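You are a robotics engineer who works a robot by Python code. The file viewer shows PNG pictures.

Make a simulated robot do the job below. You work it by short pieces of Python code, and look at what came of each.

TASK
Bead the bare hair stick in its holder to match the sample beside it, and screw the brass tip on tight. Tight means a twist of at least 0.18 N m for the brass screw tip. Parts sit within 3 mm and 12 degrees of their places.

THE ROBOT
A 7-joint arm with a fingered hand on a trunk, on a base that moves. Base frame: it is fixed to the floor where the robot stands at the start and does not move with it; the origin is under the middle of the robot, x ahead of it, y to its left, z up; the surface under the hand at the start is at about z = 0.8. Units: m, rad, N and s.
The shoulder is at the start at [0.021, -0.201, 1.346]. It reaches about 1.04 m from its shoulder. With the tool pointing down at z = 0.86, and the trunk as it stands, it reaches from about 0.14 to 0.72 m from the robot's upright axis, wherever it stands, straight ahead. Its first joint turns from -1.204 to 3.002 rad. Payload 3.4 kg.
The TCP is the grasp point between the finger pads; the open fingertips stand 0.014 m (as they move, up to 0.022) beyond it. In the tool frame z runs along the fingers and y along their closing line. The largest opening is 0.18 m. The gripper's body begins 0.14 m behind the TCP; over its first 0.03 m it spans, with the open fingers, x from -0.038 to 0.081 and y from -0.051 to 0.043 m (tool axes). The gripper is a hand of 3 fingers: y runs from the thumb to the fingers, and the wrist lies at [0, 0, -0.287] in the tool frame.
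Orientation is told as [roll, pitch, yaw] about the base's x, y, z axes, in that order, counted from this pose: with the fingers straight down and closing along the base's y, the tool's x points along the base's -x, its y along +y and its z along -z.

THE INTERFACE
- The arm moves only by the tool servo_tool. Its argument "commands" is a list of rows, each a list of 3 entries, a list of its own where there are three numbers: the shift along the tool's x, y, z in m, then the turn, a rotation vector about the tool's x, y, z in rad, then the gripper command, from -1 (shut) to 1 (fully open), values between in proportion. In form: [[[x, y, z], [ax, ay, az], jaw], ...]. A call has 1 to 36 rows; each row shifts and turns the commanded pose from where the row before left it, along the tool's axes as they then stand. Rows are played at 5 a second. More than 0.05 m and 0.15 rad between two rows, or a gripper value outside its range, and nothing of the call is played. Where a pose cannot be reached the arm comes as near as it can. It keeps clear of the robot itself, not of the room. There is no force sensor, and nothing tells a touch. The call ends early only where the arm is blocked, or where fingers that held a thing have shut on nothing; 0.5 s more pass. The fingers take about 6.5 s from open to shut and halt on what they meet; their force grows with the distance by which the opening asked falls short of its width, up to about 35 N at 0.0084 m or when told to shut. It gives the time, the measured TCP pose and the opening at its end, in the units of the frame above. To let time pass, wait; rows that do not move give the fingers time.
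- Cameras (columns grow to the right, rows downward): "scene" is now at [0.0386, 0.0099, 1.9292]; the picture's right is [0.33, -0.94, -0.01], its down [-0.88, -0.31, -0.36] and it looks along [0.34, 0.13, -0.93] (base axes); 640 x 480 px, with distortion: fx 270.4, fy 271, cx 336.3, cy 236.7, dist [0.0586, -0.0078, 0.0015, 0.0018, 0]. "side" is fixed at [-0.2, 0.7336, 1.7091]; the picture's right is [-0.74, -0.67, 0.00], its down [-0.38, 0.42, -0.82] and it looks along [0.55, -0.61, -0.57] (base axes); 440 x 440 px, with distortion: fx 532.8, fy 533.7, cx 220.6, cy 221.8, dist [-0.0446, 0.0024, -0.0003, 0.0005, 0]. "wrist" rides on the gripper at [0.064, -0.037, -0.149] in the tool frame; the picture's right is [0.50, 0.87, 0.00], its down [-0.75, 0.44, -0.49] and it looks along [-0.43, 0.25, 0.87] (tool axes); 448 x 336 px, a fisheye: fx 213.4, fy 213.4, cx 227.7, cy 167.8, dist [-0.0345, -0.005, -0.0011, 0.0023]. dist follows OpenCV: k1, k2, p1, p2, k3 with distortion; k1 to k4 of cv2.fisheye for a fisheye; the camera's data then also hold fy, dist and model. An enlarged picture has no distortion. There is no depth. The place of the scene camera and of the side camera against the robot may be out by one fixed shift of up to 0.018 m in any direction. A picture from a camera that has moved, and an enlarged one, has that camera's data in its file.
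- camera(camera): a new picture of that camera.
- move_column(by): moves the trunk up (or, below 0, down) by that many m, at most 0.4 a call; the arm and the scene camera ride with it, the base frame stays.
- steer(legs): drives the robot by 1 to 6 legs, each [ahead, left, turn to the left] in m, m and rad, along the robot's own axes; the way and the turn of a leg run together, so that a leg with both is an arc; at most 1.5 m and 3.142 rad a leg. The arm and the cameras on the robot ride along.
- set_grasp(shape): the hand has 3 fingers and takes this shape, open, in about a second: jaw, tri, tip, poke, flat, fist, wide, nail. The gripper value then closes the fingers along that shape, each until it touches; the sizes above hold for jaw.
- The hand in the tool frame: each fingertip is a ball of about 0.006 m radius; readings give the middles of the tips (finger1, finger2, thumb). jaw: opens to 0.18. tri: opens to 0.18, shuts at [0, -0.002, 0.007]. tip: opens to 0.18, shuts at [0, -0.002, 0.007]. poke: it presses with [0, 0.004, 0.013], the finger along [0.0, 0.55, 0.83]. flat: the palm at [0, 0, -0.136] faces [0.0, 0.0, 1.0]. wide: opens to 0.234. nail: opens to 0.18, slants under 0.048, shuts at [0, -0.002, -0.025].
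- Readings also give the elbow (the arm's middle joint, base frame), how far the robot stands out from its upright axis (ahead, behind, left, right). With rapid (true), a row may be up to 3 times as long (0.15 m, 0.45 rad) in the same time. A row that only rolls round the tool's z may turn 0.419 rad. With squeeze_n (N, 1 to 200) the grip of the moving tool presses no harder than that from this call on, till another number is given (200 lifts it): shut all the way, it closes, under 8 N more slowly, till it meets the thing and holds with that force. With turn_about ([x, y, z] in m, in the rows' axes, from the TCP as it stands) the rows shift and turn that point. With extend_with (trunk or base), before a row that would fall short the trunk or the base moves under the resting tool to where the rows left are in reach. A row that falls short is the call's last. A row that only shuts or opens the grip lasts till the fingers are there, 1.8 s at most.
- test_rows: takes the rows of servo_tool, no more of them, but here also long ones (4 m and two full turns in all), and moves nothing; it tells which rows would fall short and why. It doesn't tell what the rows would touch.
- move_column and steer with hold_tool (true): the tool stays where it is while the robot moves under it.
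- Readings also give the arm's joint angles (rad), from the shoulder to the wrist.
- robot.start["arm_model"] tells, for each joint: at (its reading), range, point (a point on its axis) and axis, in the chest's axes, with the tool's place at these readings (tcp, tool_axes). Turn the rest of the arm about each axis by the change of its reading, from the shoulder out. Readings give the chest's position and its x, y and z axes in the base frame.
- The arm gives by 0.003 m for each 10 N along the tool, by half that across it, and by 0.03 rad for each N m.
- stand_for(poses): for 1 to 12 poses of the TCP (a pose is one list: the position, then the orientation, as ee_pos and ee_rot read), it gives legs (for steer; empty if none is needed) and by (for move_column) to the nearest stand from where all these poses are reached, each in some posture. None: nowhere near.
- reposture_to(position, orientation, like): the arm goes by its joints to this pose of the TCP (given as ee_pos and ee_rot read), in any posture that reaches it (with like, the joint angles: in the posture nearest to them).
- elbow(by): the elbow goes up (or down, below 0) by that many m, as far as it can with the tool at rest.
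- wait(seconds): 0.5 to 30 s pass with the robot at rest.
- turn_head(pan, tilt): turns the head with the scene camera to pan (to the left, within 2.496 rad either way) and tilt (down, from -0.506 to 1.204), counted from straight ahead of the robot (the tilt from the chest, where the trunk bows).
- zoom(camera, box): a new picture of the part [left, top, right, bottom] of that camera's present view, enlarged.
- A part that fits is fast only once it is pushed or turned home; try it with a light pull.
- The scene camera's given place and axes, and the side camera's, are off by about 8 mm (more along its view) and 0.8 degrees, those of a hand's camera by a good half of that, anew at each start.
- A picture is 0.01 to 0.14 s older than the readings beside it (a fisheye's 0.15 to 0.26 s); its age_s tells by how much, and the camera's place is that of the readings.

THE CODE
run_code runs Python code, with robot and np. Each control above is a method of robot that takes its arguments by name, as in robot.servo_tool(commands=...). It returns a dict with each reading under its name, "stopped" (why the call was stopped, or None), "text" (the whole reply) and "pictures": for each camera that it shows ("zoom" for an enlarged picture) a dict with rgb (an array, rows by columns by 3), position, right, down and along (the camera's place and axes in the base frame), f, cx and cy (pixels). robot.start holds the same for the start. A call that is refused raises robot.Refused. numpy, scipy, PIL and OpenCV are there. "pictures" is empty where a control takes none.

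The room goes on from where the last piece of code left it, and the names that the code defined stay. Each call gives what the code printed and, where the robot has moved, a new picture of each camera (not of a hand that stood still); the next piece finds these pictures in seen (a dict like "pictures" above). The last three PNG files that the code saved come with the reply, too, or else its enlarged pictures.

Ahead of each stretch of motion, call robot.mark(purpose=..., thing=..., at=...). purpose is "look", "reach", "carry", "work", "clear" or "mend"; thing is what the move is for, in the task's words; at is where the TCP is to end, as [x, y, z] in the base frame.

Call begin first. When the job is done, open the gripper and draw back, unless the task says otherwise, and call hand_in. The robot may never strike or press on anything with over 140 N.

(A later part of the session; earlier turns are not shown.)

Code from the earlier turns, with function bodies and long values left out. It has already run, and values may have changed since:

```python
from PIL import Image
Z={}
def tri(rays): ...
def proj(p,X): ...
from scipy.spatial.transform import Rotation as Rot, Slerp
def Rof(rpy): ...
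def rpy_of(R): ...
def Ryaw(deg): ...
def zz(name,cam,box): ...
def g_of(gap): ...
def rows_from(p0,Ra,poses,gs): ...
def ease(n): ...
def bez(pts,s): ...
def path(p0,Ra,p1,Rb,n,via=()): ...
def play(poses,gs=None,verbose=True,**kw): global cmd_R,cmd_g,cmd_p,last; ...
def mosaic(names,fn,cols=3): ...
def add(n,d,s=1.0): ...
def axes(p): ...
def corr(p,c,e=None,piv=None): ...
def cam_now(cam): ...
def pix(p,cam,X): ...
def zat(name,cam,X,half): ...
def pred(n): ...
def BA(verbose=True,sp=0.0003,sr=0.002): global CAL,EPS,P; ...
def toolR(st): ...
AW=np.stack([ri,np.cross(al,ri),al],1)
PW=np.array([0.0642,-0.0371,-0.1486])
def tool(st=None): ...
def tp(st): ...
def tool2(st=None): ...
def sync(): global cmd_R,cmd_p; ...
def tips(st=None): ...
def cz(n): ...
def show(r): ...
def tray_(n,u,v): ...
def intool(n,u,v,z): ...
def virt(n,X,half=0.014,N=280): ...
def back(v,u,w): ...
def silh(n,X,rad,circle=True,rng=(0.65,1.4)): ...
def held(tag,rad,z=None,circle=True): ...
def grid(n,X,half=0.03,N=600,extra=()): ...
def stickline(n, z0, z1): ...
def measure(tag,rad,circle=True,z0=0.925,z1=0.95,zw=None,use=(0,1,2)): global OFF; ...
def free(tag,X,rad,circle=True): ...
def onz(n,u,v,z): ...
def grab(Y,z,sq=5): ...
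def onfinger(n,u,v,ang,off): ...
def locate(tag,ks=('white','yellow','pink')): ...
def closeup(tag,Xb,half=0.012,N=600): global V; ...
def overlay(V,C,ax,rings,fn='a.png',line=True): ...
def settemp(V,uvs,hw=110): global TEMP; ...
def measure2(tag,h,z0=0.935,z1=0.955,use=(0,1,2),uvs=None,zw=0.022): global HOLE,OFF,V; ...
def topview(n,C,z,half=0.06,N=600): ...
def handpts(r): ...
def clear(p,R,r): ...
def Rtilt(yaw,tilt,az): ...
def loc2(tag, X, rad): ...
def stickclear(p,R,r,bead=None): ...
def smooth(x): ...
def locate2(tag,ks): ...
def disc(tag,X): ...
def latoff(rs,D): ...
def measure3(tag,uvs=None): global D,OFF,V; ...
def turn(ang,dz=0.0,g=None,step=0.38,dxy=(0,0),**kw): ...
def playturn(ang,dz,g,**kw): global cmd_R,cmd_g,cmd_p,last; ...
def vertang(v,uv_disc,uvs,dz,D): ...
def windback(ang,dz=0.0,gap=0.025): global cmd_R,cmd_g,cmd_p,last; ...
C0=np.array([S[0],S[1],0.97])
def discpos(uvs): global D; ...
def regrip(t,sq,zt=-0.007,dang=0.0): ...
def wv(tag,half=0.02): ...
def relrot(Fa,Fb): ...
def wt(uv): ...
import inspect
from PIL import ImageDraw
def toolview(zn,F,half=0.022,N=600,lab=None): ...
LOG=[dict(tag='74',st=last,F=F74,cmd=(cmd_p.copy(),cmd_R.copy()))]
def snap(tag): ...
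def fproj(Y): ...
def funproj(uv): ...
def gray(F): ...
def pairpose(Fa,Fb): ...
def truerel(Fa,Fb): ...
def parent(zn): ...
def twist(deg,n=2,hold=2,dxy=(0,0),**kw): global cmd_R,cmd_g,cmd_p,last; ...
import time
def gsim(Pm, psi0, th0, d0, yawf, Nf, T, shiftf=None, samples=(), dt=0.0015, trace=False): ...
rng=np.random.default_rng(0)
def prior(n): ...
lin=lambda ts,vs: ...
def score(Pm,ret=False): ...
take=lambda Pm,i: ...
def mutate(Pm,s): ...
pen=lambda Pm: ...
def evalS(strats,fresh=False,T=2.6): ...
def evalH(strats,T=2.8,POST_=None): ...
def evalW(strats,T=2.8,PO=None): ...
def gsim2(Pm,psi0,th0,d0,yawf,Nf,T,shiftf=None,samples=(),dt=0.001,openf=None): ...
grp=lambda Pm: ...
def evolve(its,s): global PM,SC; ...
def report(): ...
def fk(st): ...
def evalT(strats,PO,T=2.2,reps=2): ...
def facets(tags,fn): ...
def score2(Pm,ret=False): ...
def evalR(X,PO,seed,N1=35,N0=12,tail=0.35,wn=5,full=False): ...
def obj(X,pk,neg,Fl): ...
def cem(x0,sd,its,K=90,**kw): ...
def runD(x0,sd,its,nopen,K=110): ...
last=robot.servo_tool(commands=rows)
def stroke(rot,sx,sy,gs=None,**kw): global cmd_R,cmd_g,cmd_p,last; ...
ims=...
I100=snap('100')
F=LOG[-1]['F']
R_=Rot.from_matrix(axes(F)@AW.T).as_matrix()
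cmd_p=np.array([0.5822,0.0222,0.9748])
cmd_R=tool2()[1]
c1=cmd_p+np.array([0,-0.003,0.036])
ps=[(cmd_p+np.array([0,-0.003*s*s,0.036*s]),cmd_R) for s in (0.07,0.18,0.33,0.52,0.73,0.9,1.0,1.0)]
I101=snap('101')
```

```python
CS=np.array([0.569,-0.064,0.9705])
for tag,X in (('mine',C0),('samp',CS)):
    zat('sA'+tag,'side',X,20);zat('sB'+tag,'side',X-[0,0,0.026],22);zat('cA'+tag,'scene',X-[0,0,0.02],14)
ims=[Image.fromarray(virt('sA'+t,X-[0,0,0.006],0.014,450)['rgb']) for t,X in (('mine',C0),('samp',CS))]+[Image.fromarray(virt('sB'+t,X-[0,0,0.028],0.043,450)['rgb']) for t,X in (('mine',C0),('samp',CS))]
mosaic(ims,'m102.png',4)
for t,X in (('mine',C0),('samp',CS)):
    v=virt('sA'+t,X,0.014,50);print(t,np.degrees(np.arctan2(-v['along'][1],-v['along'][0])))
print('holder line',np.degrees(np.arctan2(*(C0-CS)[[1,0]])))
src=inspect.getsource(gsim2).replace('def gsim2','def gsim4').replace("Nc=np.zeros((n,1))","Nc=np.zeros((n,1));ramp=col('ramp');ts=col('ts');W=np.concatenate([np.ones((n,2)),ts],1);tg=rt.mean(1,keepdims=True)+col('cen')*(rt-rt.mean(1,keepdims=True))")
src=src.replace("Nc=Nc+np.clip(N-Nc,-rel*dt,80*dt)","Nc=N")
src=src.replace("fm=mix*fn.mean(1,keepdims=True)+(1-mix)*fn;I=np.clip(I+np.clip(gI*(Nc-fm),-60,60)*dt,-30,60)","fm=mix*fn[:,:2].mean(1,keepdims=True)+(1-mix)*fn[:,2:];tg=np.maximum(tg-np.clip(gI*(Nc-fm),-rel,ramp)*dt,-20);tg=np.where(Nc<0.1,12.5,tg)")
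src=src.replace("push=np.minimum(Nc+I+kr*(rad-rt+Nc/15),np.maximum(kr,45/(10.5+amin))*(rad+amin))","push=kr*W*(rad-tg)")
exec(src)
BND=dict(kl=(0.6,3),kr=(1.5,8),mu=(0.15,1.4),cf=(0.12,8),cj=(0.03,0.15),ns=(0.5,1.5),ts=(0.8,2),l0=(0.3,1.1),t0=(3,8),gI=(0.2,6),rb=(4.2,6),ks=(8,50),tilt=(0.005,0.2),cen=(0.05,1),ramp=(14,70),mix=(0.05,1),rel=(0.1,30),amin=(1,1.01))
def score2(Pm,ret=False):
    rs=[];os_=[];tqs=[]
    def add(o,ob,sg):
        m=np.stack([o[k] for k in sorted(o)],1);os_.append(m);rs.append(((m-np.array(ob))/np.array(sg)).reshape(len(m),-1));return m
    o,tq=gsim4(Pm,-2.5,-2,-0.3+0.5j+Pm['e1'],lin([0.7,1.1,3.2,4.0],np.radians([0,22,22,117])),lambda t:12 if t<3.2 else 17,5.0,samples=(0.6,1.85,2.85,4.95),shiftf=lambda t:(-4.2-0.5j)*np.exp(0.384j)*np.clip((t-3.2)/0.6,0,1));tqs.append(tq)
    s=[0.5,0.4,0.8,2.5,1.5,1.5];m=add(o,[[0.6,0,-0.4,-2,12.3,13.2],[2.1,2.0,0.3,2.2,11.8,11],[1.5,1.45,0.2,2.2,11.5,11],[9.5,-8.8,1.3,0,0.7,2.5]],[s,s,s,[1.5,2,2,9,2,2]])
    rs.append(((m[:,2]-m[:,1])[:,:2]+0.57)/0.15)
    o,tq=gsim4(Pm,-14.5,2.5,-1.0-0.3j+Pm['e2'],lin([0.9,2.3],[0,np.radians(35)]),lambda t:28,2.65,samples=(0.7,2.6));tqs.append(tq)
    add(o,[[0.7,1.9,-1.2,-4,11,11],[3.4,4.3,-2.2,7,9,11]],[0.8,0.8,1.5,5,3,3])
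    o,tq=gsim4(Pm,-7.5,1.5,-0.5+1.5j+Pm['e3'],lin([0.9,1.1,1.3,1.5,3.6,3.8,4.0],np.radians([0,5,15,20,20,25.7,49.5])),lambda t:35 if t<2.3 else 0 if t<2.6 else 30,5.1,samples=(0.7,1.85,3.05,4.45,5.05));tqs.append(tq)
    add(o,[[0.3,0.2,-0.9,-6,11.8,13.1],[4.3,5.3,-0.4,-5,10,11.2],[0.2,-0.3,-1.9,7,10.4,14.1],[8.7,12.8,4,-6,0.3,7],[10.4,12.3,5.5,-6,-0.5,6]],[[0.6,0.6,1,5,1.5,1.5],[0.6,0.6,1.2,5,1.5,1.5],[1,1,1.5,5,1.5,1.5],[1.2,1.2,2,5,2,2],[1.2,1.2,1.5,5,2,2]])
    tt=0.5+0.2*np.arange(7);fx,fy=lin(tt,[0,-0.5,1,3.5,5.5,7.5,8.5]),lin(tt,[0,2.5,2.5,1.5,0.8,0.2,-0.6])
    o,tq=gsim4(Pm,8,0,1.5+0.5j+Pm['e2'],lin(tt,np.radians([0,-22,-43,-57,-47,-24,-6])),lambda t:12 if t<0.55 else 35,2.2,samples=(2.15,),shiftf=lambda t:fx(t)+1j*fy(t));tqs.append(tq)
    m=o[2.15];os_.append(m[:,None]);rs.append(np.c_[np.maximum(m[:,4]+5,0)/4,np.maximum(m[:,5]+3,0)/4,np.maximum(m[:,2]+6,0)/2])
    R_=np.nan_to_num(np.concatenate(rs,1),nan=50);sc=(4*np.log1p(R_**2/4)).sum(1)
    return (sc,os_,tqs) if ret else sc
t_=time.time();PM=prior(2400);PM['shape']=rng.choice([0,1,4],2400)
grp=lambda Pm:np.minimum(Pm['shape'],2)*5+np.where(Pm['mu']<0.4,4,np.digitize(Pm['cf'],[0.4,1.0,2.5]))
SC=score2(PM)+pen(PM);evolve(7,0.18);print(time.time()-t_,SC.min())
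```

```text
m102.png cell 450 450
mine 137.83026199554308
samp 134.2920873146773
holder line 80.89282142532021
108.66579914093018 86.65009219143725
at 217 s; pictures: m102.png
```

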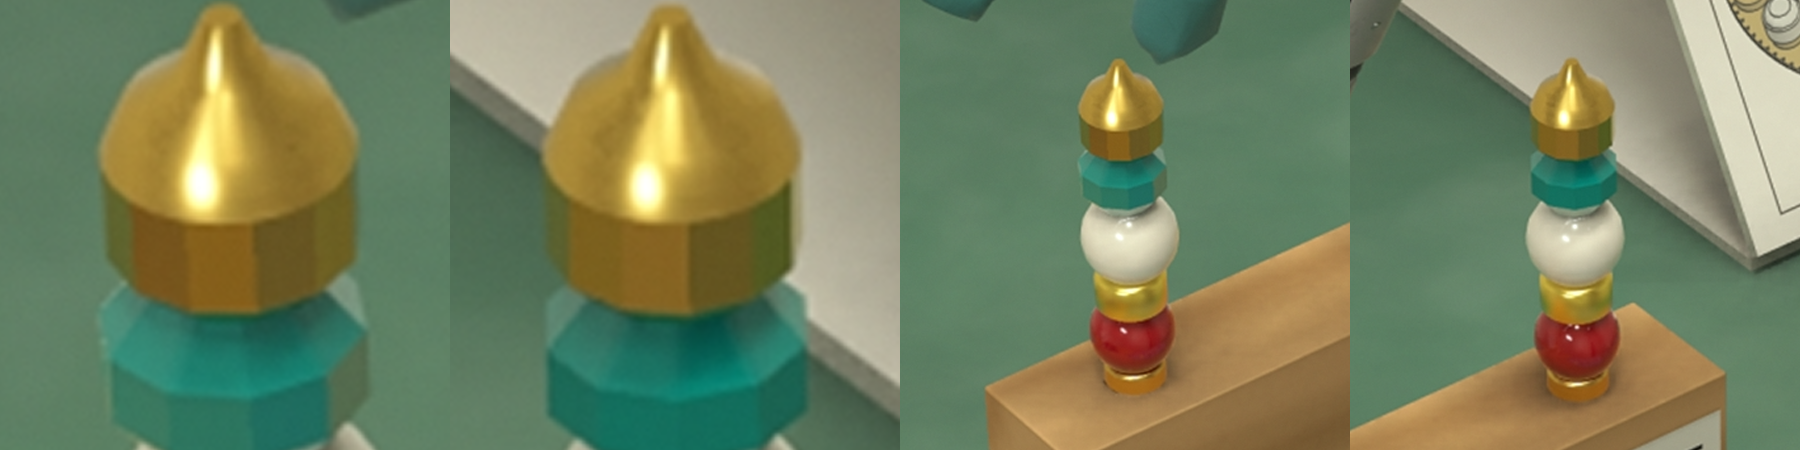

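```python
evolve(6,0.14);evolve(5,0.08);best,os_=report()
sc,os_,tqs=score2(take(PM,best[:8]),True)
for j in range(8): print(j,'iris',tqs[3][33::6,0,j].round().astype(int).tolist(),'end',np.round(os_[3][j,0],1))
```

```text
80.9 shape=0.00 kl=1.84 kr=7.39 mu=0.20 cf=4.37 cj=0.06 ns=1.12 ts=1.69 l0=1.10 t0=3.21 gI=1.49 rb=5.22 ks=8.00 tilt=0.04 cen=0.14 ramp=18.80 mix=0.85 rel=8.27 amin=1.00 | peaks [124, 102, 68, 217] end92 [ 8.6 -4.9]
88.5 shape=4.00 kl=0.60 kr=2.23 mu=0.24 cf=7.79 cj=0.15 ns=0.52 ts=1.93 l0=0.44 t0=3.44 gI=5.00 rb=4.43 ks=13.06 tilt=0.02 cen=0.08 ramp=41.14 mix=0.72 rel=1.28 amin=1.00 | peaks [53, 27, 23, 78] end92 [10.9  1.8]
92.1 shape=1.00 kl=0.94 kr=2.77 mu=0.33 cf=7.43 cj=0.08 ns=0.70 ts=1.20 l0=0.30 t0=4.56 gI=1.64 rb=4.43 ks=47.45 tilt=0.01 cen=0.07 ramp=38.51 mix=0.67 rel=0.79 amin=1.00 | peaks [137, 56, 31, 235] end92 [10.6  4.4]
92.1 shape=0.00 kl=0.95 kr=7.57 mu=0.43 cf=8.00 cj=0.03 ns=1.02 ts=1.48 l0=0.46 t0=3.19 gI=1.08 rb=4.65 ks=9.84 tilt=0.04 cen=0.22 ramp=29.84 mix=0.63 rel=2.73 amin=1.01 | peaks [126, 51, 55, 335] end92 [12.5  1.4]
94.2 shape=1.00 kl=0.88 kr=3.19 mu=0.45 cf=2.78 cj=0.13 ns=0.93 ts=1.54 l0=1.10 t0=5.00 gI=0.94 rb=4.69 ks=15.80 tilt=0.01 cen=0.57 ramp=15.83 mix=0.11 rel=1.93 amin=1.00 | peaks [166, 39, 55, 202] end92 [8.2 2.6]
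95.1 shape=4.00 kl=0.60 kr=2.69 mu=0.42 cf=6.10 cj=0.12 ns=0.62 ts=1.16 l0=0.83 t0=4.08 gI=6.00 rb=4.29 ks=15.41 tilt=0.01 cen=0.15 ramp=41.85 mix=0.31 rel=5.93 amin=1.00 | peaks [79, 27, 56, 136] end92 [10.1  3.6]
95.5 shape=0.00 kl=1.13 kr=2.98 mu=0.96 cf=1.27 cj=0.11 ns=1.02 ts=1.36 l0=0.54 t0=4.08 gI=6.00 rb=4.44 ks=12.74 tilt=0.03 cen=0.05 ramp=21.11 mix=0.12 rel=5.01 amin=1.00 | peaks [176, 47, 60, 296] end92 [12.   1.3]
96.9 shape=1.00 kl=0.79 kr=2.13 mu=0.43 cf=2.50 cj=0.09 ns=0.63 ts=1.13 l0=1.10 t0=4.80 gI=2.03 rb=4.36 ks=8.49 tilt=0.01 cen=0.93 ramp=27.40 mix=0.28 rel=2.23 amin=1.00 | peaks [120, 53, 32, 215] end92 [10.3  6.3]
97.1 shape=0.00 kl=0.60 kr=2.35 mu=0.60 cf=0.71 cj=0.03 ns=0.50 ts=1.33 l0=0.84 t0=6.82 gI=1.59 rb=4.51 ks=50.00 tilt=0.01 cen=0.12 ramp=58.94 mix=1.00 rel=9.43 amin=1.01 | peaks [123, 27, 21, 246] end92 [10.6  8.4]
98.4 shape=0.00 kl=0.67 kr=1.61 mu=0.55 cf=0.37 cj=0.03 ns=0.50 ts=1.21 l0=0.72 t0=7.08 gI=1.37 rb=4.46 ks=50.00 tilt=0.02 cen=0.10 ramp=66.46 mix=0.94 rel=4.25 amin=1.01 | peaks [113, 29, 19, 195] end92 [8.8 7.1]
100.3 shape=1.00 kl=0.74 kr=1.50 mu=1.09 cf=0.84 cj=0.12 ns=0.53 ts=1.12 l0=0.33 t0=4.70 gI=0.97 rb=4.46 ks=39.64 tilt=0.01 cen=0.19 ramp=18.97 mix=0.16 rel=2.10 amin=1.01 | peaks [162, 32, 25, 147] end92 [8.6 4.4]
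108.9 shape=4.00 kl=0.64 kr=1.50 mu=0.53 cf=1.91 cj=0.15 ns=0.59 ts=1.16 l0=0.33 t0=3.23 gI=2.20 rb=4.65 ks=16.96 tilt=0.01 cen=0.05 ramp=35.79 mix=0.05 rel=3.15 amin=1.01 | peaks [98, 16, 9, 167] end92 [7.3 3.9]
114.9 shape=4.00 kl=0.78 kr=2.33 mu=1.08 cf=0.96 cj=0.03 ns=0.51 ts=1.00 l0=0.35 t0=3.42 gI=0.64 rb=4.20 ks=48.95 tilt=0.01 cen=0.13 ramp=40.32 mix=0.08 rel=0.10 amin=1.01 | peaks [160, 9, 21, 128] end92 [8.8 0.7]
120.6 shape=1.00 kl=0.80 kr=2.19 mu=1.32 cf=0.27 cj=0.15 ns=0.50 ts=1.32 l0=0.32 t0=8.00 gI=1.34 rb=4.20 ks=30.77 tilt=0.01 cen=0.05 ramp=28.34 mix=0.14 rel=0.68 amin=1.01 | peaks [85, 27, 22, 56] end92 [3.  2.6]
126.4 shape=4.00 kl=0.60 kr=2.78 mu=0.60 cf=0.39 cj=0.04 ns=0.52 ts=0.89 l0=0.46 t0=3.20 gI=0.24 rb=4.34 ks=32.98 tilt=0.01 cen=0.09 ramp=52.02 mix=0.05 rel=1.46 amin=1.00 | peaks [79, 7, 22, 48] end92 [7.  0.5]
0 iris [29, 35, 48, 26, -17, -79, 42, 33, 28, 69, 104, 217, -9, 1, -14, -44, -26, 2, -23] end [  5.5  -0.   -9.5  -0.1 -10.5 -11.2]
1 iris [7, 7, 9, -22, -38, -26, -10, 5, 11, 11, 30, 48, 65, 78, 78, 77, 78, 60, 28] end [-18.5  -2.  -10.4   0.3 -10.3  -8.2]
2 iris [-3, -4, -7, -29, -56, -37, -59, -79, -18, 6, 56, 95, 136, 210, 138, 123, 145, 115, 41] end [-13.5  -0.4 -10.2   1.9  -2.7  -7.1]
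3 iris [23, 27, 36, 28, 1, 16, 55, 39, 20, 85, 130, 205, 261, 305, 335, 93, 11, 0, 11] end [ -5.   -0.  -12.6   0.1  -4.1  -9.8]
4 iris [-2, -2, -9, -54, -61, -75, -92, -94, 37, 40, 101, 158, 201, 167, 99, 107, 62, 32, 6] end [ -5.8  -2.4 -11.4   0.    1.   -3.8]
5 iris [10, 10, 13, -3, -38, -34, -13, 7, 21, 26, 57, 91, 124, 135, 134, 107, 73, 65, 35] end [-13.7  -3.2  -8.9   0.4  -5.1  -8.4]
6 iris [18, 17, 14, -13, -59, -64, 24, 46, 61, 75, 106, 134, 165, 195, 260, 169, 235, 250, 233] end [-14.9  -1.   -8.2  21.9   0.6  -7.9]
7 iris [0, 1, 2, -8, -22, -47, -72, 8, 3, 21, 45, 108, 177, 212, 116, 174, 102, 24, 82] end [-15.3  -1.4  -9.1   1.5   0.3  -5.7]
at 217 s; pictures: none, as the robot has not moved
```

```python
from scipy.ndimage import gaussian_filter
def enh(n,X,half,N=600,g=6):
    a=virt(n,X,half,N)['rgb'].astype(float);b=gaussian_filter(a,(1.5,1.5,0))-gaussian_filter(a,(9,9,0));return Image.fromarray(np.clip(a*0.6+40+g*b,0,255).astype('uint8'))
ims=[enh('w'+t,C0-[0,0,0.022],0.012) for t in ('74c','93c','96c')]
mosaic(ims,'m103.png',3)
ims=[]
for t in ['68c','74c','87c','88c','89c','90c','91c','93c','96c','97c','101c','72c']:
    im=enh('side'+t,C0-[0,0,0.009],0.011,450,3);ImageDraw.Draw(im).text((5,5),t,fill=(255,255,255));ims.append(im)
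mosaic(ims,'m103b.png',4)
```

```text
m103.png cell 600 600
m103b.png cell 450 450
at 217 s; pictures: m103.png, m103b.png
```

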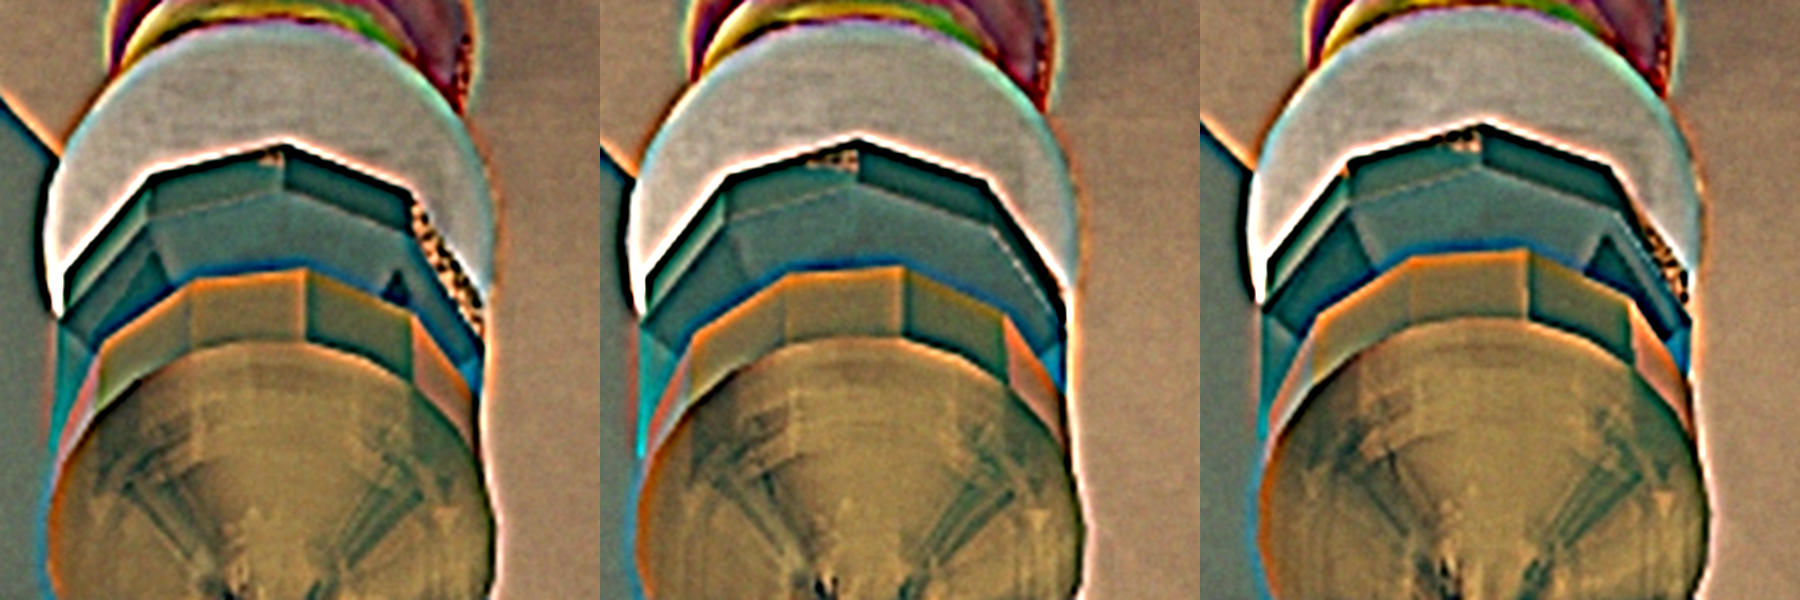

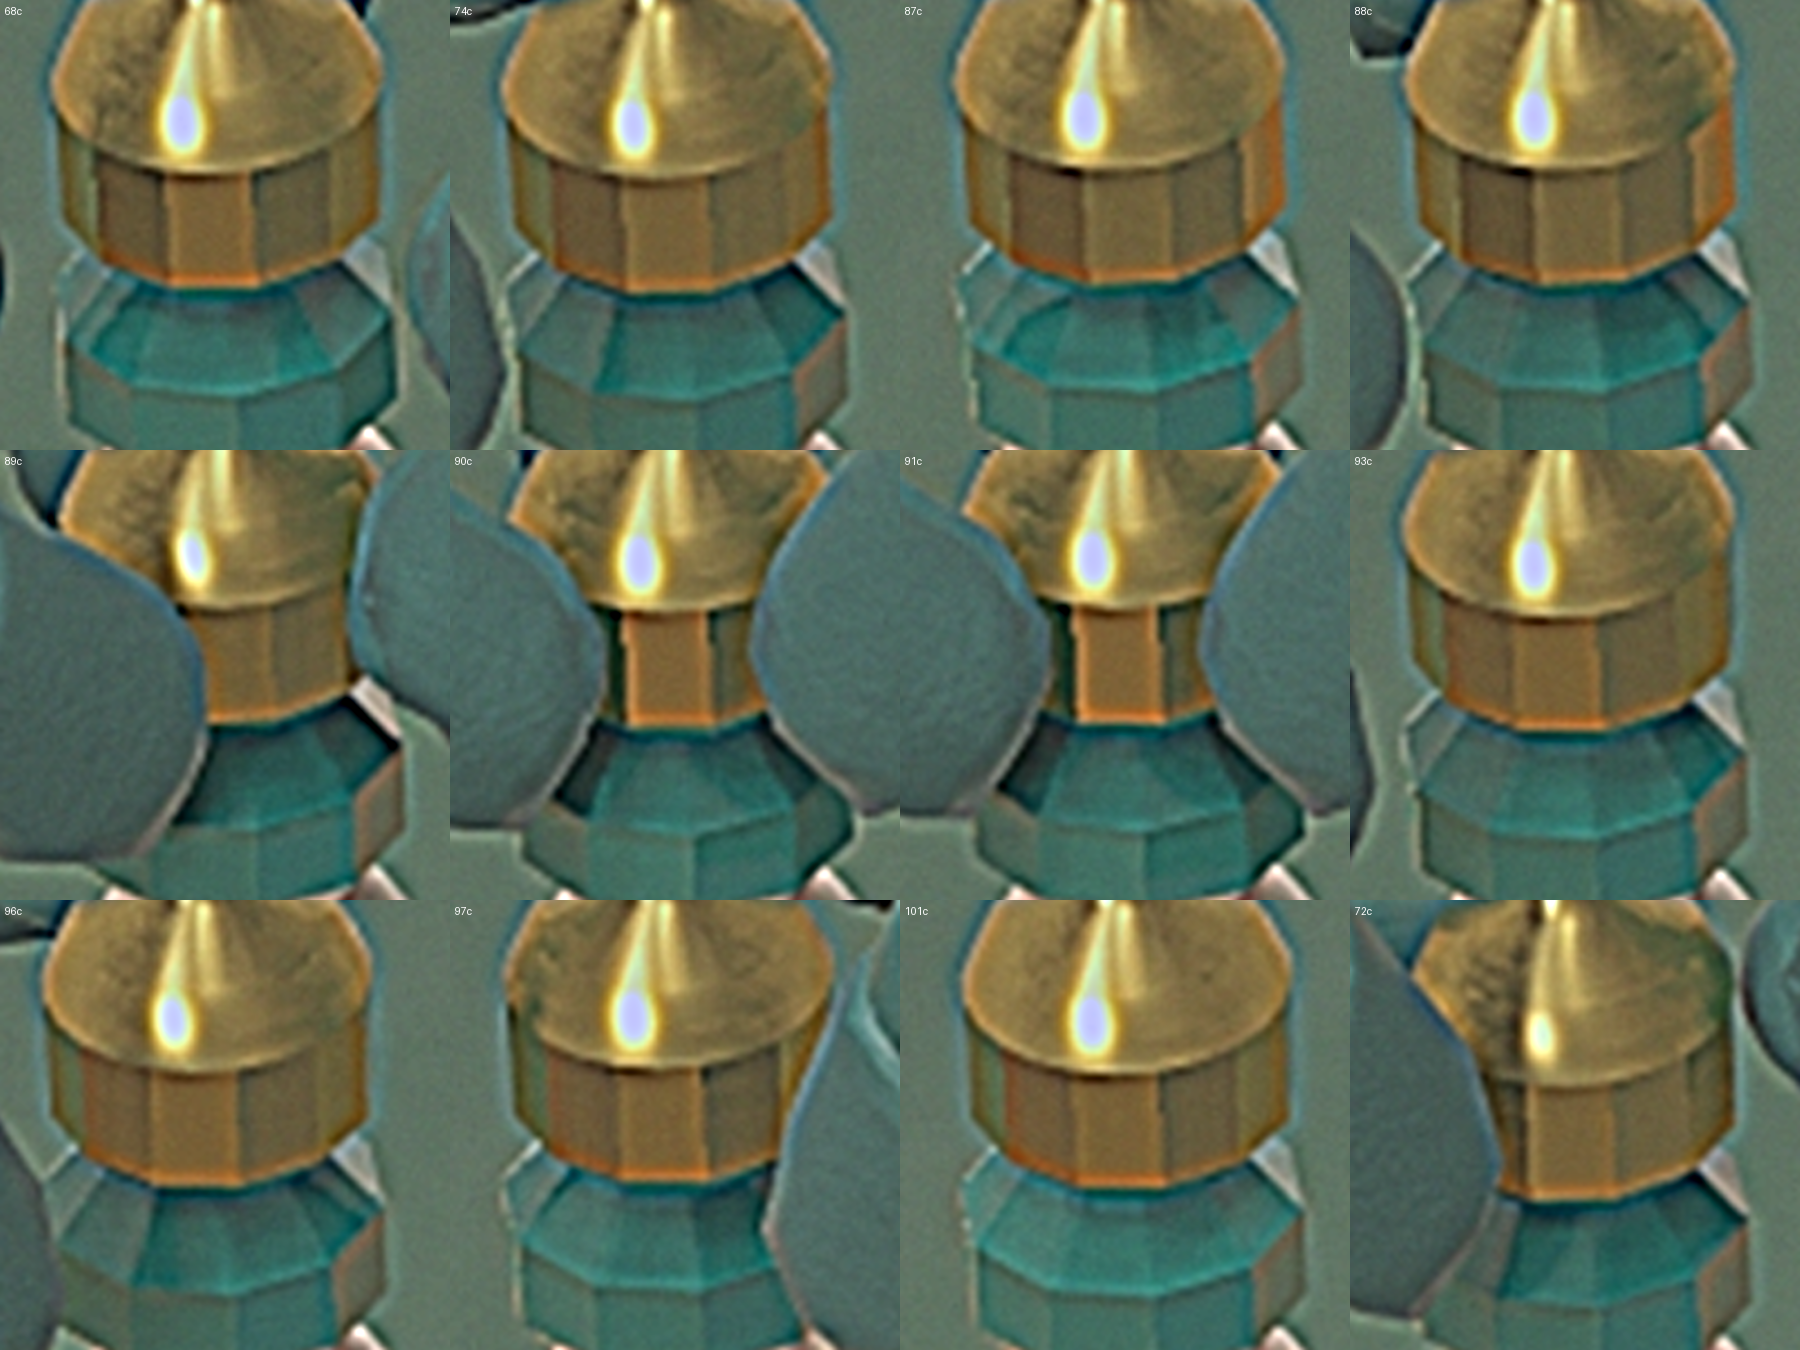

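```python
GS4=src.replace("rad[:,0],rad[:,1]]","rad[:,0],rad[:,1],rad[:,2],np.abs(Fs)]");exec(GS4)
def score2(Pm,ret=False):
    rs=[];os_=[];tqs=[]
    def add(o,ob,sg):
        m=np.stack([o[k] for k in sorted(o)],1);os_.append(m);rs.append(((m-np.array(ob))/np.array(sg)).reshape(len(m),-1));return m
    o,tq=gsim4(Pm,-2.5,-2,-0.3+0.5j+Pm['e1'],lin([0.7,1.1,3.2,4.0],np.radians([0,22,22,117])),lambda t:12 if t<3.2 else 17,5.0,samples=(0.6,1.85,2.85,4.95),shiftf=lambda t:(-4.2-0.5j)*np.exp(0.384j)*np.clip((t-3.2)/0.6,0,1));tqs.append(tq)
    s=[0.5,0.4,0.8,2.5,1.5,1.5,1.5,5];m=add(o,[[0.6,0,-0.4,-2,12.3,13.2,10.5,2],[2.1,2.0,0.3,2.2,11.8,11,10.7,2],[1.5,1.45,0.2,2.2,11.5,11,10.7,2],[9.5,-8.8,1.3,0,0.7,2.5,8.1,40]],[s,s,s,[1.5,2,2,9,2,2,1.5,7]])
    rs.append(((m[:,2]-m[:,1])[:,:2]+0.57)/0.15)
    o,tq=gsim4(Pm,-14.5,2.5,-1.0-0.3j+Pm['e2'],lin([0.9,2.3],[0,np.radians(35)]),lambda t:28,2.65,samples=(0.7,2.6));tqs.append(tq)
    add(o,[[0.7,1.9,-1.2,-4,11,11,11,3],[3.4,4.3,-2.2,7,9,11,11,8]],[0.8,0.8,1.5,5,3,3,2,5])
    o,tq=gsim4(Pm,-7.5,1.5,-0.5+1.5j+Pm['e3'],lin([0.9,1.1,1.3,1.5,3.6,3.8,4.0],np.radians([0,5,15,20,20,25.7,49.5])),lambda t:35 if t<2.3 else 0 if t<2.6 else 30,5.1,samples=(0.7,1.85,3.05,4.45,5.05));tqs.append(tq)
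    add(o,[[0.3,0.2,-0.9,-6,11.8,13.1,9,6],[4.3,5.3,-0.4,-5,10,11.2,8.5,10],[0.2,-0.3,-1.9,7,10.4,14.1,10,3],[8.7,12.8,4,-6,0.3,7,7,25],[10.4,12.3,5.5,-6,-0.5,6,7.3,31]],[[0.6,0.6,1,5,1.5,1.5,1.5,6],[0.6,0.6,1.2,5,1.5,1.5,1.5,6],[1,1,1.5,5,1.5,1.5,1.5,6],[1.2,1.2,2,5,2,2,1.5,8],[1.2,1.2,1.5,5,2,2,1.5,6]])
    tt=0.5+0.2*np.arange(7);fx,fy=lin(tt,[0,-0.5,1,3.5,5.5,7.5,8.5]),lin(tt,[0,2.5,2.5,1.5,0.8,0.2,-0.6])
    o,tq=gsim4(Pm,8,0,1.5+0.5j+Pm['e2'],lin(tt,np.radians([0,-22,-43,-57,-47,-24,-6])),lambda t:12 if t<0.55 else 35,2.2,samples=(2.15,),shiftf=lambda t:fx(t)+1j*fy(t));tqs.append(tq)
    m=o[2.15];os_.append(m[:,None]);rs.append(np.c_[np.maximum(m[:,4]+5,0)/4,np.maximum(m[:,5]+3,0)/4,np.maximum(m[:,2]+6,0)/2])
    R_=np.nan_to_num(np.concatenate(rs,1),nan=50);sc=(4*np.log1p(R_**2/4)).sum(1)
    return (sc,os_,tqs) if ret else sc
t_=time.time();SC=score2(PM)+pen(PM);evolve(6,0.2);evolve(3,0.14);print(time.time()-t_,SC.min())
```

```text
115.585289478302 94.73160448142421
at 217 s; pictures: none, as the robot has not moved
```

```python
evolve(6,0.12);evolve(5,0.07);best,os_=report()
for j in range(4): print(j,np.round(np.concatenate([o[j] for o in os_]),1).tolist())
```

```text
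85.8 shape=0.00 kl=1.73 kr=8.00 mu=0.18 cf=4.48 cj=0.04 ns=1.12 ts=1.44 l0=1.10 t0=3.59 gI=1.20 rb=5.12 ks=10.52 tilt=0.05 cen=0.23 ramp=14.00 mix=0.65 rel=5.53 amin=1.01 | peaks [126, 65, 29, 247] end92 [ 9.1 -4.8]
93.3 shape=0.00 kl=0.88 kr=5.85 mu=0.40 cf=8.00 cj=0.03 ns=0.90 ts=1.53 l0=0.47 t0=3.32 gI=6.00 rb=4.68 ks=9.08 tilt=0.03 cen=0.41 ramp=36.61 mix=0.35 rel=2.58 amin=1.01 | peaks [114, 74, 60, 265] end92 [12.4  1.2]
99.5 shape=1.00 kl=1.09 kr=3.88 mu=0.35 cf=8.00 cj=0.06 ns=0.73 ts=1.41 l0=0.30 t0=3.57 gI=5.76 rb=4.41 ks=50.00 tilt=0.04 cen=0.18 ramp=66.71 mix=0.53 rel=0.25 amin=1.00 | peaks [144, 56, 60, 206] end92 [10.7  1. ]
100.9 shape=4.00 kl=0.60 kr=2.41 mu=0.24 cf=8.00 cj=0.15 ns=0.51 ts=1.77 l0=0.44 t0=3.59 gI=6.00 rb=4.26 ks=12.99 tilt=0.02 cen=0.16 ramp=41.14 mix=0.72 rel=3.43 amin=1.00 | peaks [51, 26, 24, 64] end92 [10.1  2. ]
101.3 shape=1.00 kl=1.02 kr=3.92 mu=0.41 cf=8.00 cj=0.08 ns=0.76 ts=1.46 l0=0.30 t0=3.15 gI=6.00 rb=4.20 ks=44.42 tilt=0.05 cen=0.08 ramp=66.24 mix=0.39 rel=0.13 amin=1.00 | peaks [156, 56, 57, 213] end92 [11.  1.]
101.9 shape=1.00 kl=0.89 kr=2.64 mu=0.48 cf=2.46 cj=0.10 ns=0.78 ts=1.43 l0=0.90 t0=3.70 gI=0.74 rb=4.24 ks=30.93 tilt=0.02 cen=0.57 ramp=17.95 mix=0.89 rel=8.42 amin=1.00 | peaks [177, 30, 52, 276] end92 [11.5  6. ]
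104.9 shape=0.00 kl=0.94 kr=5.95 mu=0.42 cf=1.95 cj=0.04 ns=0.88 ts=1.52 l0=0.75 t0=4.17 gI=2.61 rb=4.41 ks=8.73 tilt=0.03 cen=0.07 ramp=37.37 mix=0.54 rel=0.35 amin=1.01 | peaks [119, 41, 47, 317] end92 [11.8  0.8]
109.6 shape=0.00 kl=0.60 kr=2.93 mu=0.89 cf=0.99 cj=0.03 ns=0.50 ts=1.57 l0=0.90 t0=6.63 gI=3.20 rb=4.20 ks=45.01 tilt=0.02 cen=0.11 ramp=57.16 mix=1.00 rel=4.14 amin=1.01 | peaks [132, 26, 27, 363] end92 [11.8 10.3]
109.8 shape=4.00 kl=0.60 kr=3.40 mu=0.41 cf=7.24 cj=0.15 ns=0.61 ts=2.00 l0=0.59 t0=3.57 gI=6.00 rb=4.20 ks=18.02 tilt=0.03 cen=0.05 ramp=39.08 mix=0.78 rel=2.30 amin=1.00 | peaks [90, 35, 24, 176] end92 [13.8  2.2]
116.7 shape=4.00 kl=0.75 kr=2.18 mu=0.45 cf=2.41 cj=0.13 ns=0.53 ts=1.81 l0=0.41 t0=3.31 gI=4.38 rb=4.22 ks=23.11 tilt=0.01 cen=0.22 ramp=42.47 mix=1.00 rel=14.22 amin=1.01 | peaks [89, 12, 30, 198] end92 [13.4  2.5]
119.5 shape=1.00 kl=0.68 kr=1.54 mu=1.27 cf=0.99 cj=0.11 ns=0.50 ts=1.47 l0=0.30 t0=4.77 gI=2.07 rb=4.20 ks=46.72 tilt=0.01 cen=0.09 ramp=16.97 mix=0.12 rel=0.47 amin=1.01 | peaks [151, 42, 39, 153] end92 [9.  3.1]
122.9 shape=0.00 kl=0.60 kr=2.96 mu=1.40 cf=0.37 cj=0.03 ns=0.50 ts=1.52 l0=0.71 t0=7.46 gI=1.37 rb=4.20 ks=31.61 tilt=0.02 cen=0.10 ramp=47.10 mix=0.95 rel=24.89 amin=1.01 | peaks [117, 30, 14, 215] end92 [8.6 8.7]
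129.5 shape=4.00 kl=0.91 kr=3.33 mu=0.63 cf=0.94 cj=0.06 ns=0.50 ts=1.43 l0=0.30 t0=3.63 gI=2.50 rb=4.20 ks=45.67 tilt=0.01 cen=0.06 ramp=17.81 mix=1.00 rel=0.38 amin=1.01 | peaks [137, 6, 14, 224] end92 [10.   3.1]
133.4 shape=1.00 kl=0.60 kr=1.65 mu=0.70 cf=0.36 cj=0.15 ns=0.54 ts=1.82 l0=0.33 t0=8.00 gI=1.05 rb=4.20 ks=36.03 tilt=0.01 cen=0.07 ramp=20.72 mix=0.05 rel=0.34 amin=1.01 | peaks [88, 30, 30, 63] end92 [4.4 3.2]
156.8 shape=4.00 kl=0.77 kr=2.70 mu=0.53 cf=0.40 cj=0.04 ns=0.54 ts=0.80 l0=0.47 t0=3.24 gI=0.46 rb=4.20 ks=13.31 tilt=0.01 cen=0.07 ramp=70.00 mix=0.06 rel=30.00 amin=1.00 | peaks [88, 4, 10, 73] end92 [6.2 1.8]
0 [[0.2, -0.3, -0.2, -2.3, 12.1, 12.4, 11.5, 0.5], [2.0, 1.9, -0.1, 4.2, 12.1, 12.4, 11.4, 1.1], [2.0, 1.8, -0.2, 3.9, 12.0, 12.5, 11.4, 1.0], [9.1, -4.8, 3.3, 0.0, 4.8, 5.1, 5.7, 36.0], [0.3, 1.0, -0.4, -3.9, 10.8, 11.4, 10.7, 2.2], [4.4, 4.8, -0.7, -2.7, 9.6, 10.7, 9.8, 2.9], [0.2, 0.1, -0.6, -2.5, 10.5, 11.3, 9.3, 2.1], [2.9, 2.5, 0.5, 0.9, 10.7, 10.7, 9.0, 2.7], [1.5, 1.4, -0.3, 1.6, 11.0, 11.5, 10.2, 1.4], [9.4, 11.2, 2.0, -0.9, 5.0, 8.0, 6.7, 9.3], [8.7, 13.7, 4.1, -1.2, 1.2, 5.8, 4.6, 18.7], [5.1, -0.0, -11.3, -0.2, -4.9, -6.6, -6.4, 14.7]]
1 [[0.2, 0.1, -0.2, -2.9, 11.9, 12.2, 11.1, 0.3], [1.9, 1.9, 0.3, 7.9, 12.0, 11.9, 11.1, 2.1], [2.0, 2.0, 0.1, 7.0, 11.9, 12.0, 11.1, 1.4], [12.4, 1.2, 4.4, 0.7, 7.1, 8.7, 8.7, 24.5], [0.1, 1.8, -0.3, -3.6, 10.9, 11.3, 10.6, 2.5], [3.1, 6.5, 0.2, 8.1, 10.8, 9.9, 10.4, 5.5], [0.8, 1.1, -0.1, -5.2, 10.9, 11.1, 9.2, 2.4], [3.3, 3.8, 1.0, -0.4, 11.2, 10.4, 8.9, 3.4], [-0.5, 0.9, -0.2, 6.1, 11.0, 11.3, 9.9, 0.2], [10.3, 10.1, 3.8, -4.2, 2.9, 7.9, 6.0, 20.1], [9.7, 11.4, 4.8, -7.4, 1.5, 6.9, 5.1, 24.0], [-5.3, -0.0, -13.1, 0.1, -4.1, -11.3, -10.9, 34.6]]
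2 [[0.2, -0.2, -0.3, -0.9, 11.8, 12.3, 11.2, 0.2], [2.6, 1.9, -0.1, 4.6, 11.6, 12.0, 10.8, 0.8], [2.6, 1.6, -0.2, 4.3, 11.5, 12.1, 10.8, 0.3], [10.7, 1.0, 2.0, 1.8, 8.2, 9.9, 11.0, 22.8], [0.2, 0.8, -0.8, 0.3, 10.5, 11.7, 10.3, 2.4], [4.6, 5.9, -0.3, 3.6, 9.8, 10.5, 9.6, 4.9], [1.1, 1.1, -1.5, -3.7, 9.8, 12.5, 8.8, 3.1], [4.8, 5.1, -0.2, -2.5, 9.3, 11.3, 8.1, 6.1], [0.8, 0.7, -0.7, -0.4, 10.9, 11.9, 9.2, 4.6], [9.5, 8.0, 2.9, -0.1, 3.5, 9.4, 6.5, 17.3], [8.5, 9.3, 3.9, -0.3, 0.5, 8.4, 5.4, 23.1], [5.9, -0.2, -11.7, -0.3, -15.5, -18.9, -19.2, 0.9]]
3 [[0.0, 0.1, -0.0, -2.3, 12.1, 12.2, 10.9, 0.0], [2.2, 2.0, 0.2, 4.7, 12.0, 11.9, 10.9, 0.6], [2.3, 2.0, 0.2, 4.3, 12.0, 12.0, 10.9, 0.6], [10.1, 2.0, 1.9, 0.7, 9.2, 9.8, 11.4, 16.4], [-0.4, 1.4, -0.5, -0.1, 11.0, 11.8, 10.6, 4.2], [3.9, 6.7, -1.0, -0.6, 9.7, 10.7, 9.8, 5.0], [-0.1, 1.1, -0.6, -0.6, 11.3, 12.2, 9.3, 2.4], [4.6, 4.4, 0.3, 0.1, 10.5, 11.6, 8.6, 5.9], [2.3, 3.0, -0.1, -1.2, 11.3, 11.8, 9.5, 2.3], [9.7, 10.4, 3.8, -0.4, 1.3, 8.3, 6.1, 19.8], [8.8, 11.1, 4.1, -0.5, -0.1, 7.9, 5.7, 21.2], [0.2, -0.9, -7.0, -0.2, -18.7, -18.8, -19.4, 0.0]]
at 217 s; pictures: none, as the robot has not moved
```

```python
import inspect
for L in LOG:
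    st=L['st']
    print(L['tag'],st['time'],np.round(st['ee_pos'],4),np.round(st['ee_rot'],3),st['finger_gap'],np.round(np.array(st['fingertips'])*1000,1).tolist(),st['stopped'])
print([k for k in Z.keys()][-40:])
tags=[L['tag']+'c' for L in LOG if 'side'+L['tag']+'c' in Z]
print(tags)
facets(tags[-12:],'f.png')
```

```text
74 182.3 [0.5834 0.0166 0.9733] [-0.004  0.001 -2.997] 0.0333 [[20.5, 12.3, 6.6], [-20.0, 11.8, 7.8], [-0.7, -23.1, 7.9]] None
78 184.9 [0.5815 0.0165 0.9733] [ 0.003  0.007 -2.477] 0.0115 [[9.9, 6.5, 6.6], [-11.5, 6.4, 7.3], [-0.5, -9.4, 5.3]] None
79 186.1 [0.5815 0.0166 0.973 ] [-0.001  0.004 -2.831] 0.0119 [[10.8, 1.4, 7.5], [-7.0, 10.2, 6.4], [-0.6, -7.7, 5.6]] None
82 187.3 [0.5822 0.0176 0.9737] [ 0.     0.008 -2.828] 0.0112 [[8.8, 5.6, 6.5], [-11.9, 7.6, 7.4], [0.0, -10.2, 5.5]] None
83 188.5 [0.5791 0.019  0.9721] [-0.004  0.     2.94 ] 0.011 [[4.9, -7.7, 2.7], [0.2, 14.3, 4.7], [0.0, -7.0, 5.4]] None
84 189.1 [0.5774 0.0178 0.9721] [-0.004 -0.002  2.938] 0.0105 [[5.0, -9.6, 2.1], [0.8, 13.3, 4.1], [0.4, -7.3, 3.0]] None
85 189.1 [0.5774 0.0178 0.9721] [-0.004 -0.002  2.938] 0.0105 [[5.0, -9.6, 2.1], [0.8, 13.3, 4.1], [0.4, -7.3, 3.0]] None
86 189.8 [0.5783 0.0204 0.9734] [-0.004  0.     2.94 ] 0.0103 [[4.9, -9.4, 3.0], [-7.4, -1.9, 4.1], [0.3, -7.5, 4.9]] None
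87 190.9 [0.5814 0.0162 0.9723] [-0.004  0.006  2.94 ] 0.0315 [[19.2, 11.0, 7.3], [-20.8, 11.6, 6.8], [0.5, -22.1, 8.8]] None
88 192.8 [0.5816 0.0158 0.972 ] [ 0.    -0.003 -0.982] 0.0291 [[17.8, 10.6, 6.1], [-17.8, 10.4, 6.7], [0.2, -19.8, 7.0]] None
89 194.7 [0.5813 0.0149 0.9725] [-0.001 -0.001 -0.986] 0.0128 [[10.9, 5.7, 7.0], [-11.7, 6.3, 7.4], [-0.1, -10.2, 5.6]] None
90 196.1 [0.5813 0.015  0.9728] [ 0.004  0.003 -1.368] 0.013 [[10.5, 5.5, 6.0], [-8.7, 6.8, 7.5], [-0.1, -10.2, 5.6]] None
91 197.1 [0.5814 0.0152 0.973 ] [ 0.005  0.003 -1.366] 0.0129 [[10.1, 5.0, 7.1], [-8.7, 5.4, 7.5], [-0.8, -11.8, 7.3]] None
92 199.2 [0.5815 0.0171 0.9751] [-0.004  0.01  -3.03 ] 0.0039 [[5.6, -8.2, 3.5], [-6.8, -6.7, 6.1], [0.1, -8.1, 6.0]] None
93 200.3 [0.5824 0.0178 0.9747] [ 0.003  0.007 -3.03 ] 0.0326 [[20.2, 11.4, 6.8], [-18.7, 11.2, 6.7], [1.0, -22.7, 6.5]] None
95 203.0 [0.5746 0.0138 0.9732] [ 0.004  0.004 -3.027] 0.0051 [[-0.1, 7.0, 5.6], [-4.4, 0.3, 7.5], [0.2, -14.1, 6.9]] None
96 204.6 [0.5808 0.0161 0.9722] [ 0.002  0.004 -3.027] 0.0323 [[19.4, 12.4, 7.1], [-18.3, 10.9, 5.9], [-1.0, -23.7, 7.0]] None
97 206.2 [0.5835 0.014  0.9737] [ 0.002  0.005 -1.81 ] 0.0283 [[18.0, 10.1, 8.0], [-17.7, 11.0, 8.1], [-0.2, -20.9, 6.6]] None
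98 207.8 [0.5804 0.015  0.9718] [ 0.001  0.004 -1.81 ] 0.0121 [[11.4, 6.7, 7.5], [-10.4, 5.2, 6.4], [0.3, -9.9, 6.0]] None
99 209.5 [0.5822 0.0227 0.9743] [ 0.007  0.004 -1.701] 0.0001 [[-24.6, -1.9, -4.0], [7.4, -17.7, -1.8], [-0.1, 11.8, -1.1]] stopped in row 6: the held thing left the tool; the commanded pose is now the measured one
100 209.5 [0.5822 0.0227 0.9743] [ 0.007  0.004 -1.701] 0.0001 [[-24.6, -1.9, -4.0], [7.4, -17.7, -1.8], [-0.1, 11.8, -1.1]] stopped in row 6: the held thing left the tool; the commanded pose is now the measured one
101 217.0 [0.5822 0.0185 1.01  ] [ 0.007  0.004 -1.697] 0.0324 [[19.9, 12.5, 6.9], [-18.8, 10.5, 7.2], [-0.7, -22.4, 6.4]] None
['side93c', 'scene93c', 'w93', 'w95c', 'side95c', 'scene95c', 'w95', 'w96c', 'side96c', 'scene96c', 'w96', 'w97c', 'side97c', 'scene97c', 'w97', 'w98c', 'side98c', 'scene98c', 'w98', 'w99c', 'side99c', 'scene99c', 'w99', 'side99b', 'scene99b', 'w100c', 'side100c', 'scene100c', 'w100', 'side100b', 'w101c', 'side101c', 'scene101c', 'w101', 'sAmine', 'sBmine', 'cAmine', 'sAsamp', 'sBsamp', 'cAsamp']
['74c', '78c', '79c', '82c', '83c', '84c', '85c', '86c', '87c', '88c', '89c', '90c', '91c', '92c', '93c', '95c', '96c', '97c', '98c', '99c', '100c', '101c']
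f.png cell 450 450
at 217 s; pictures: f.png
```

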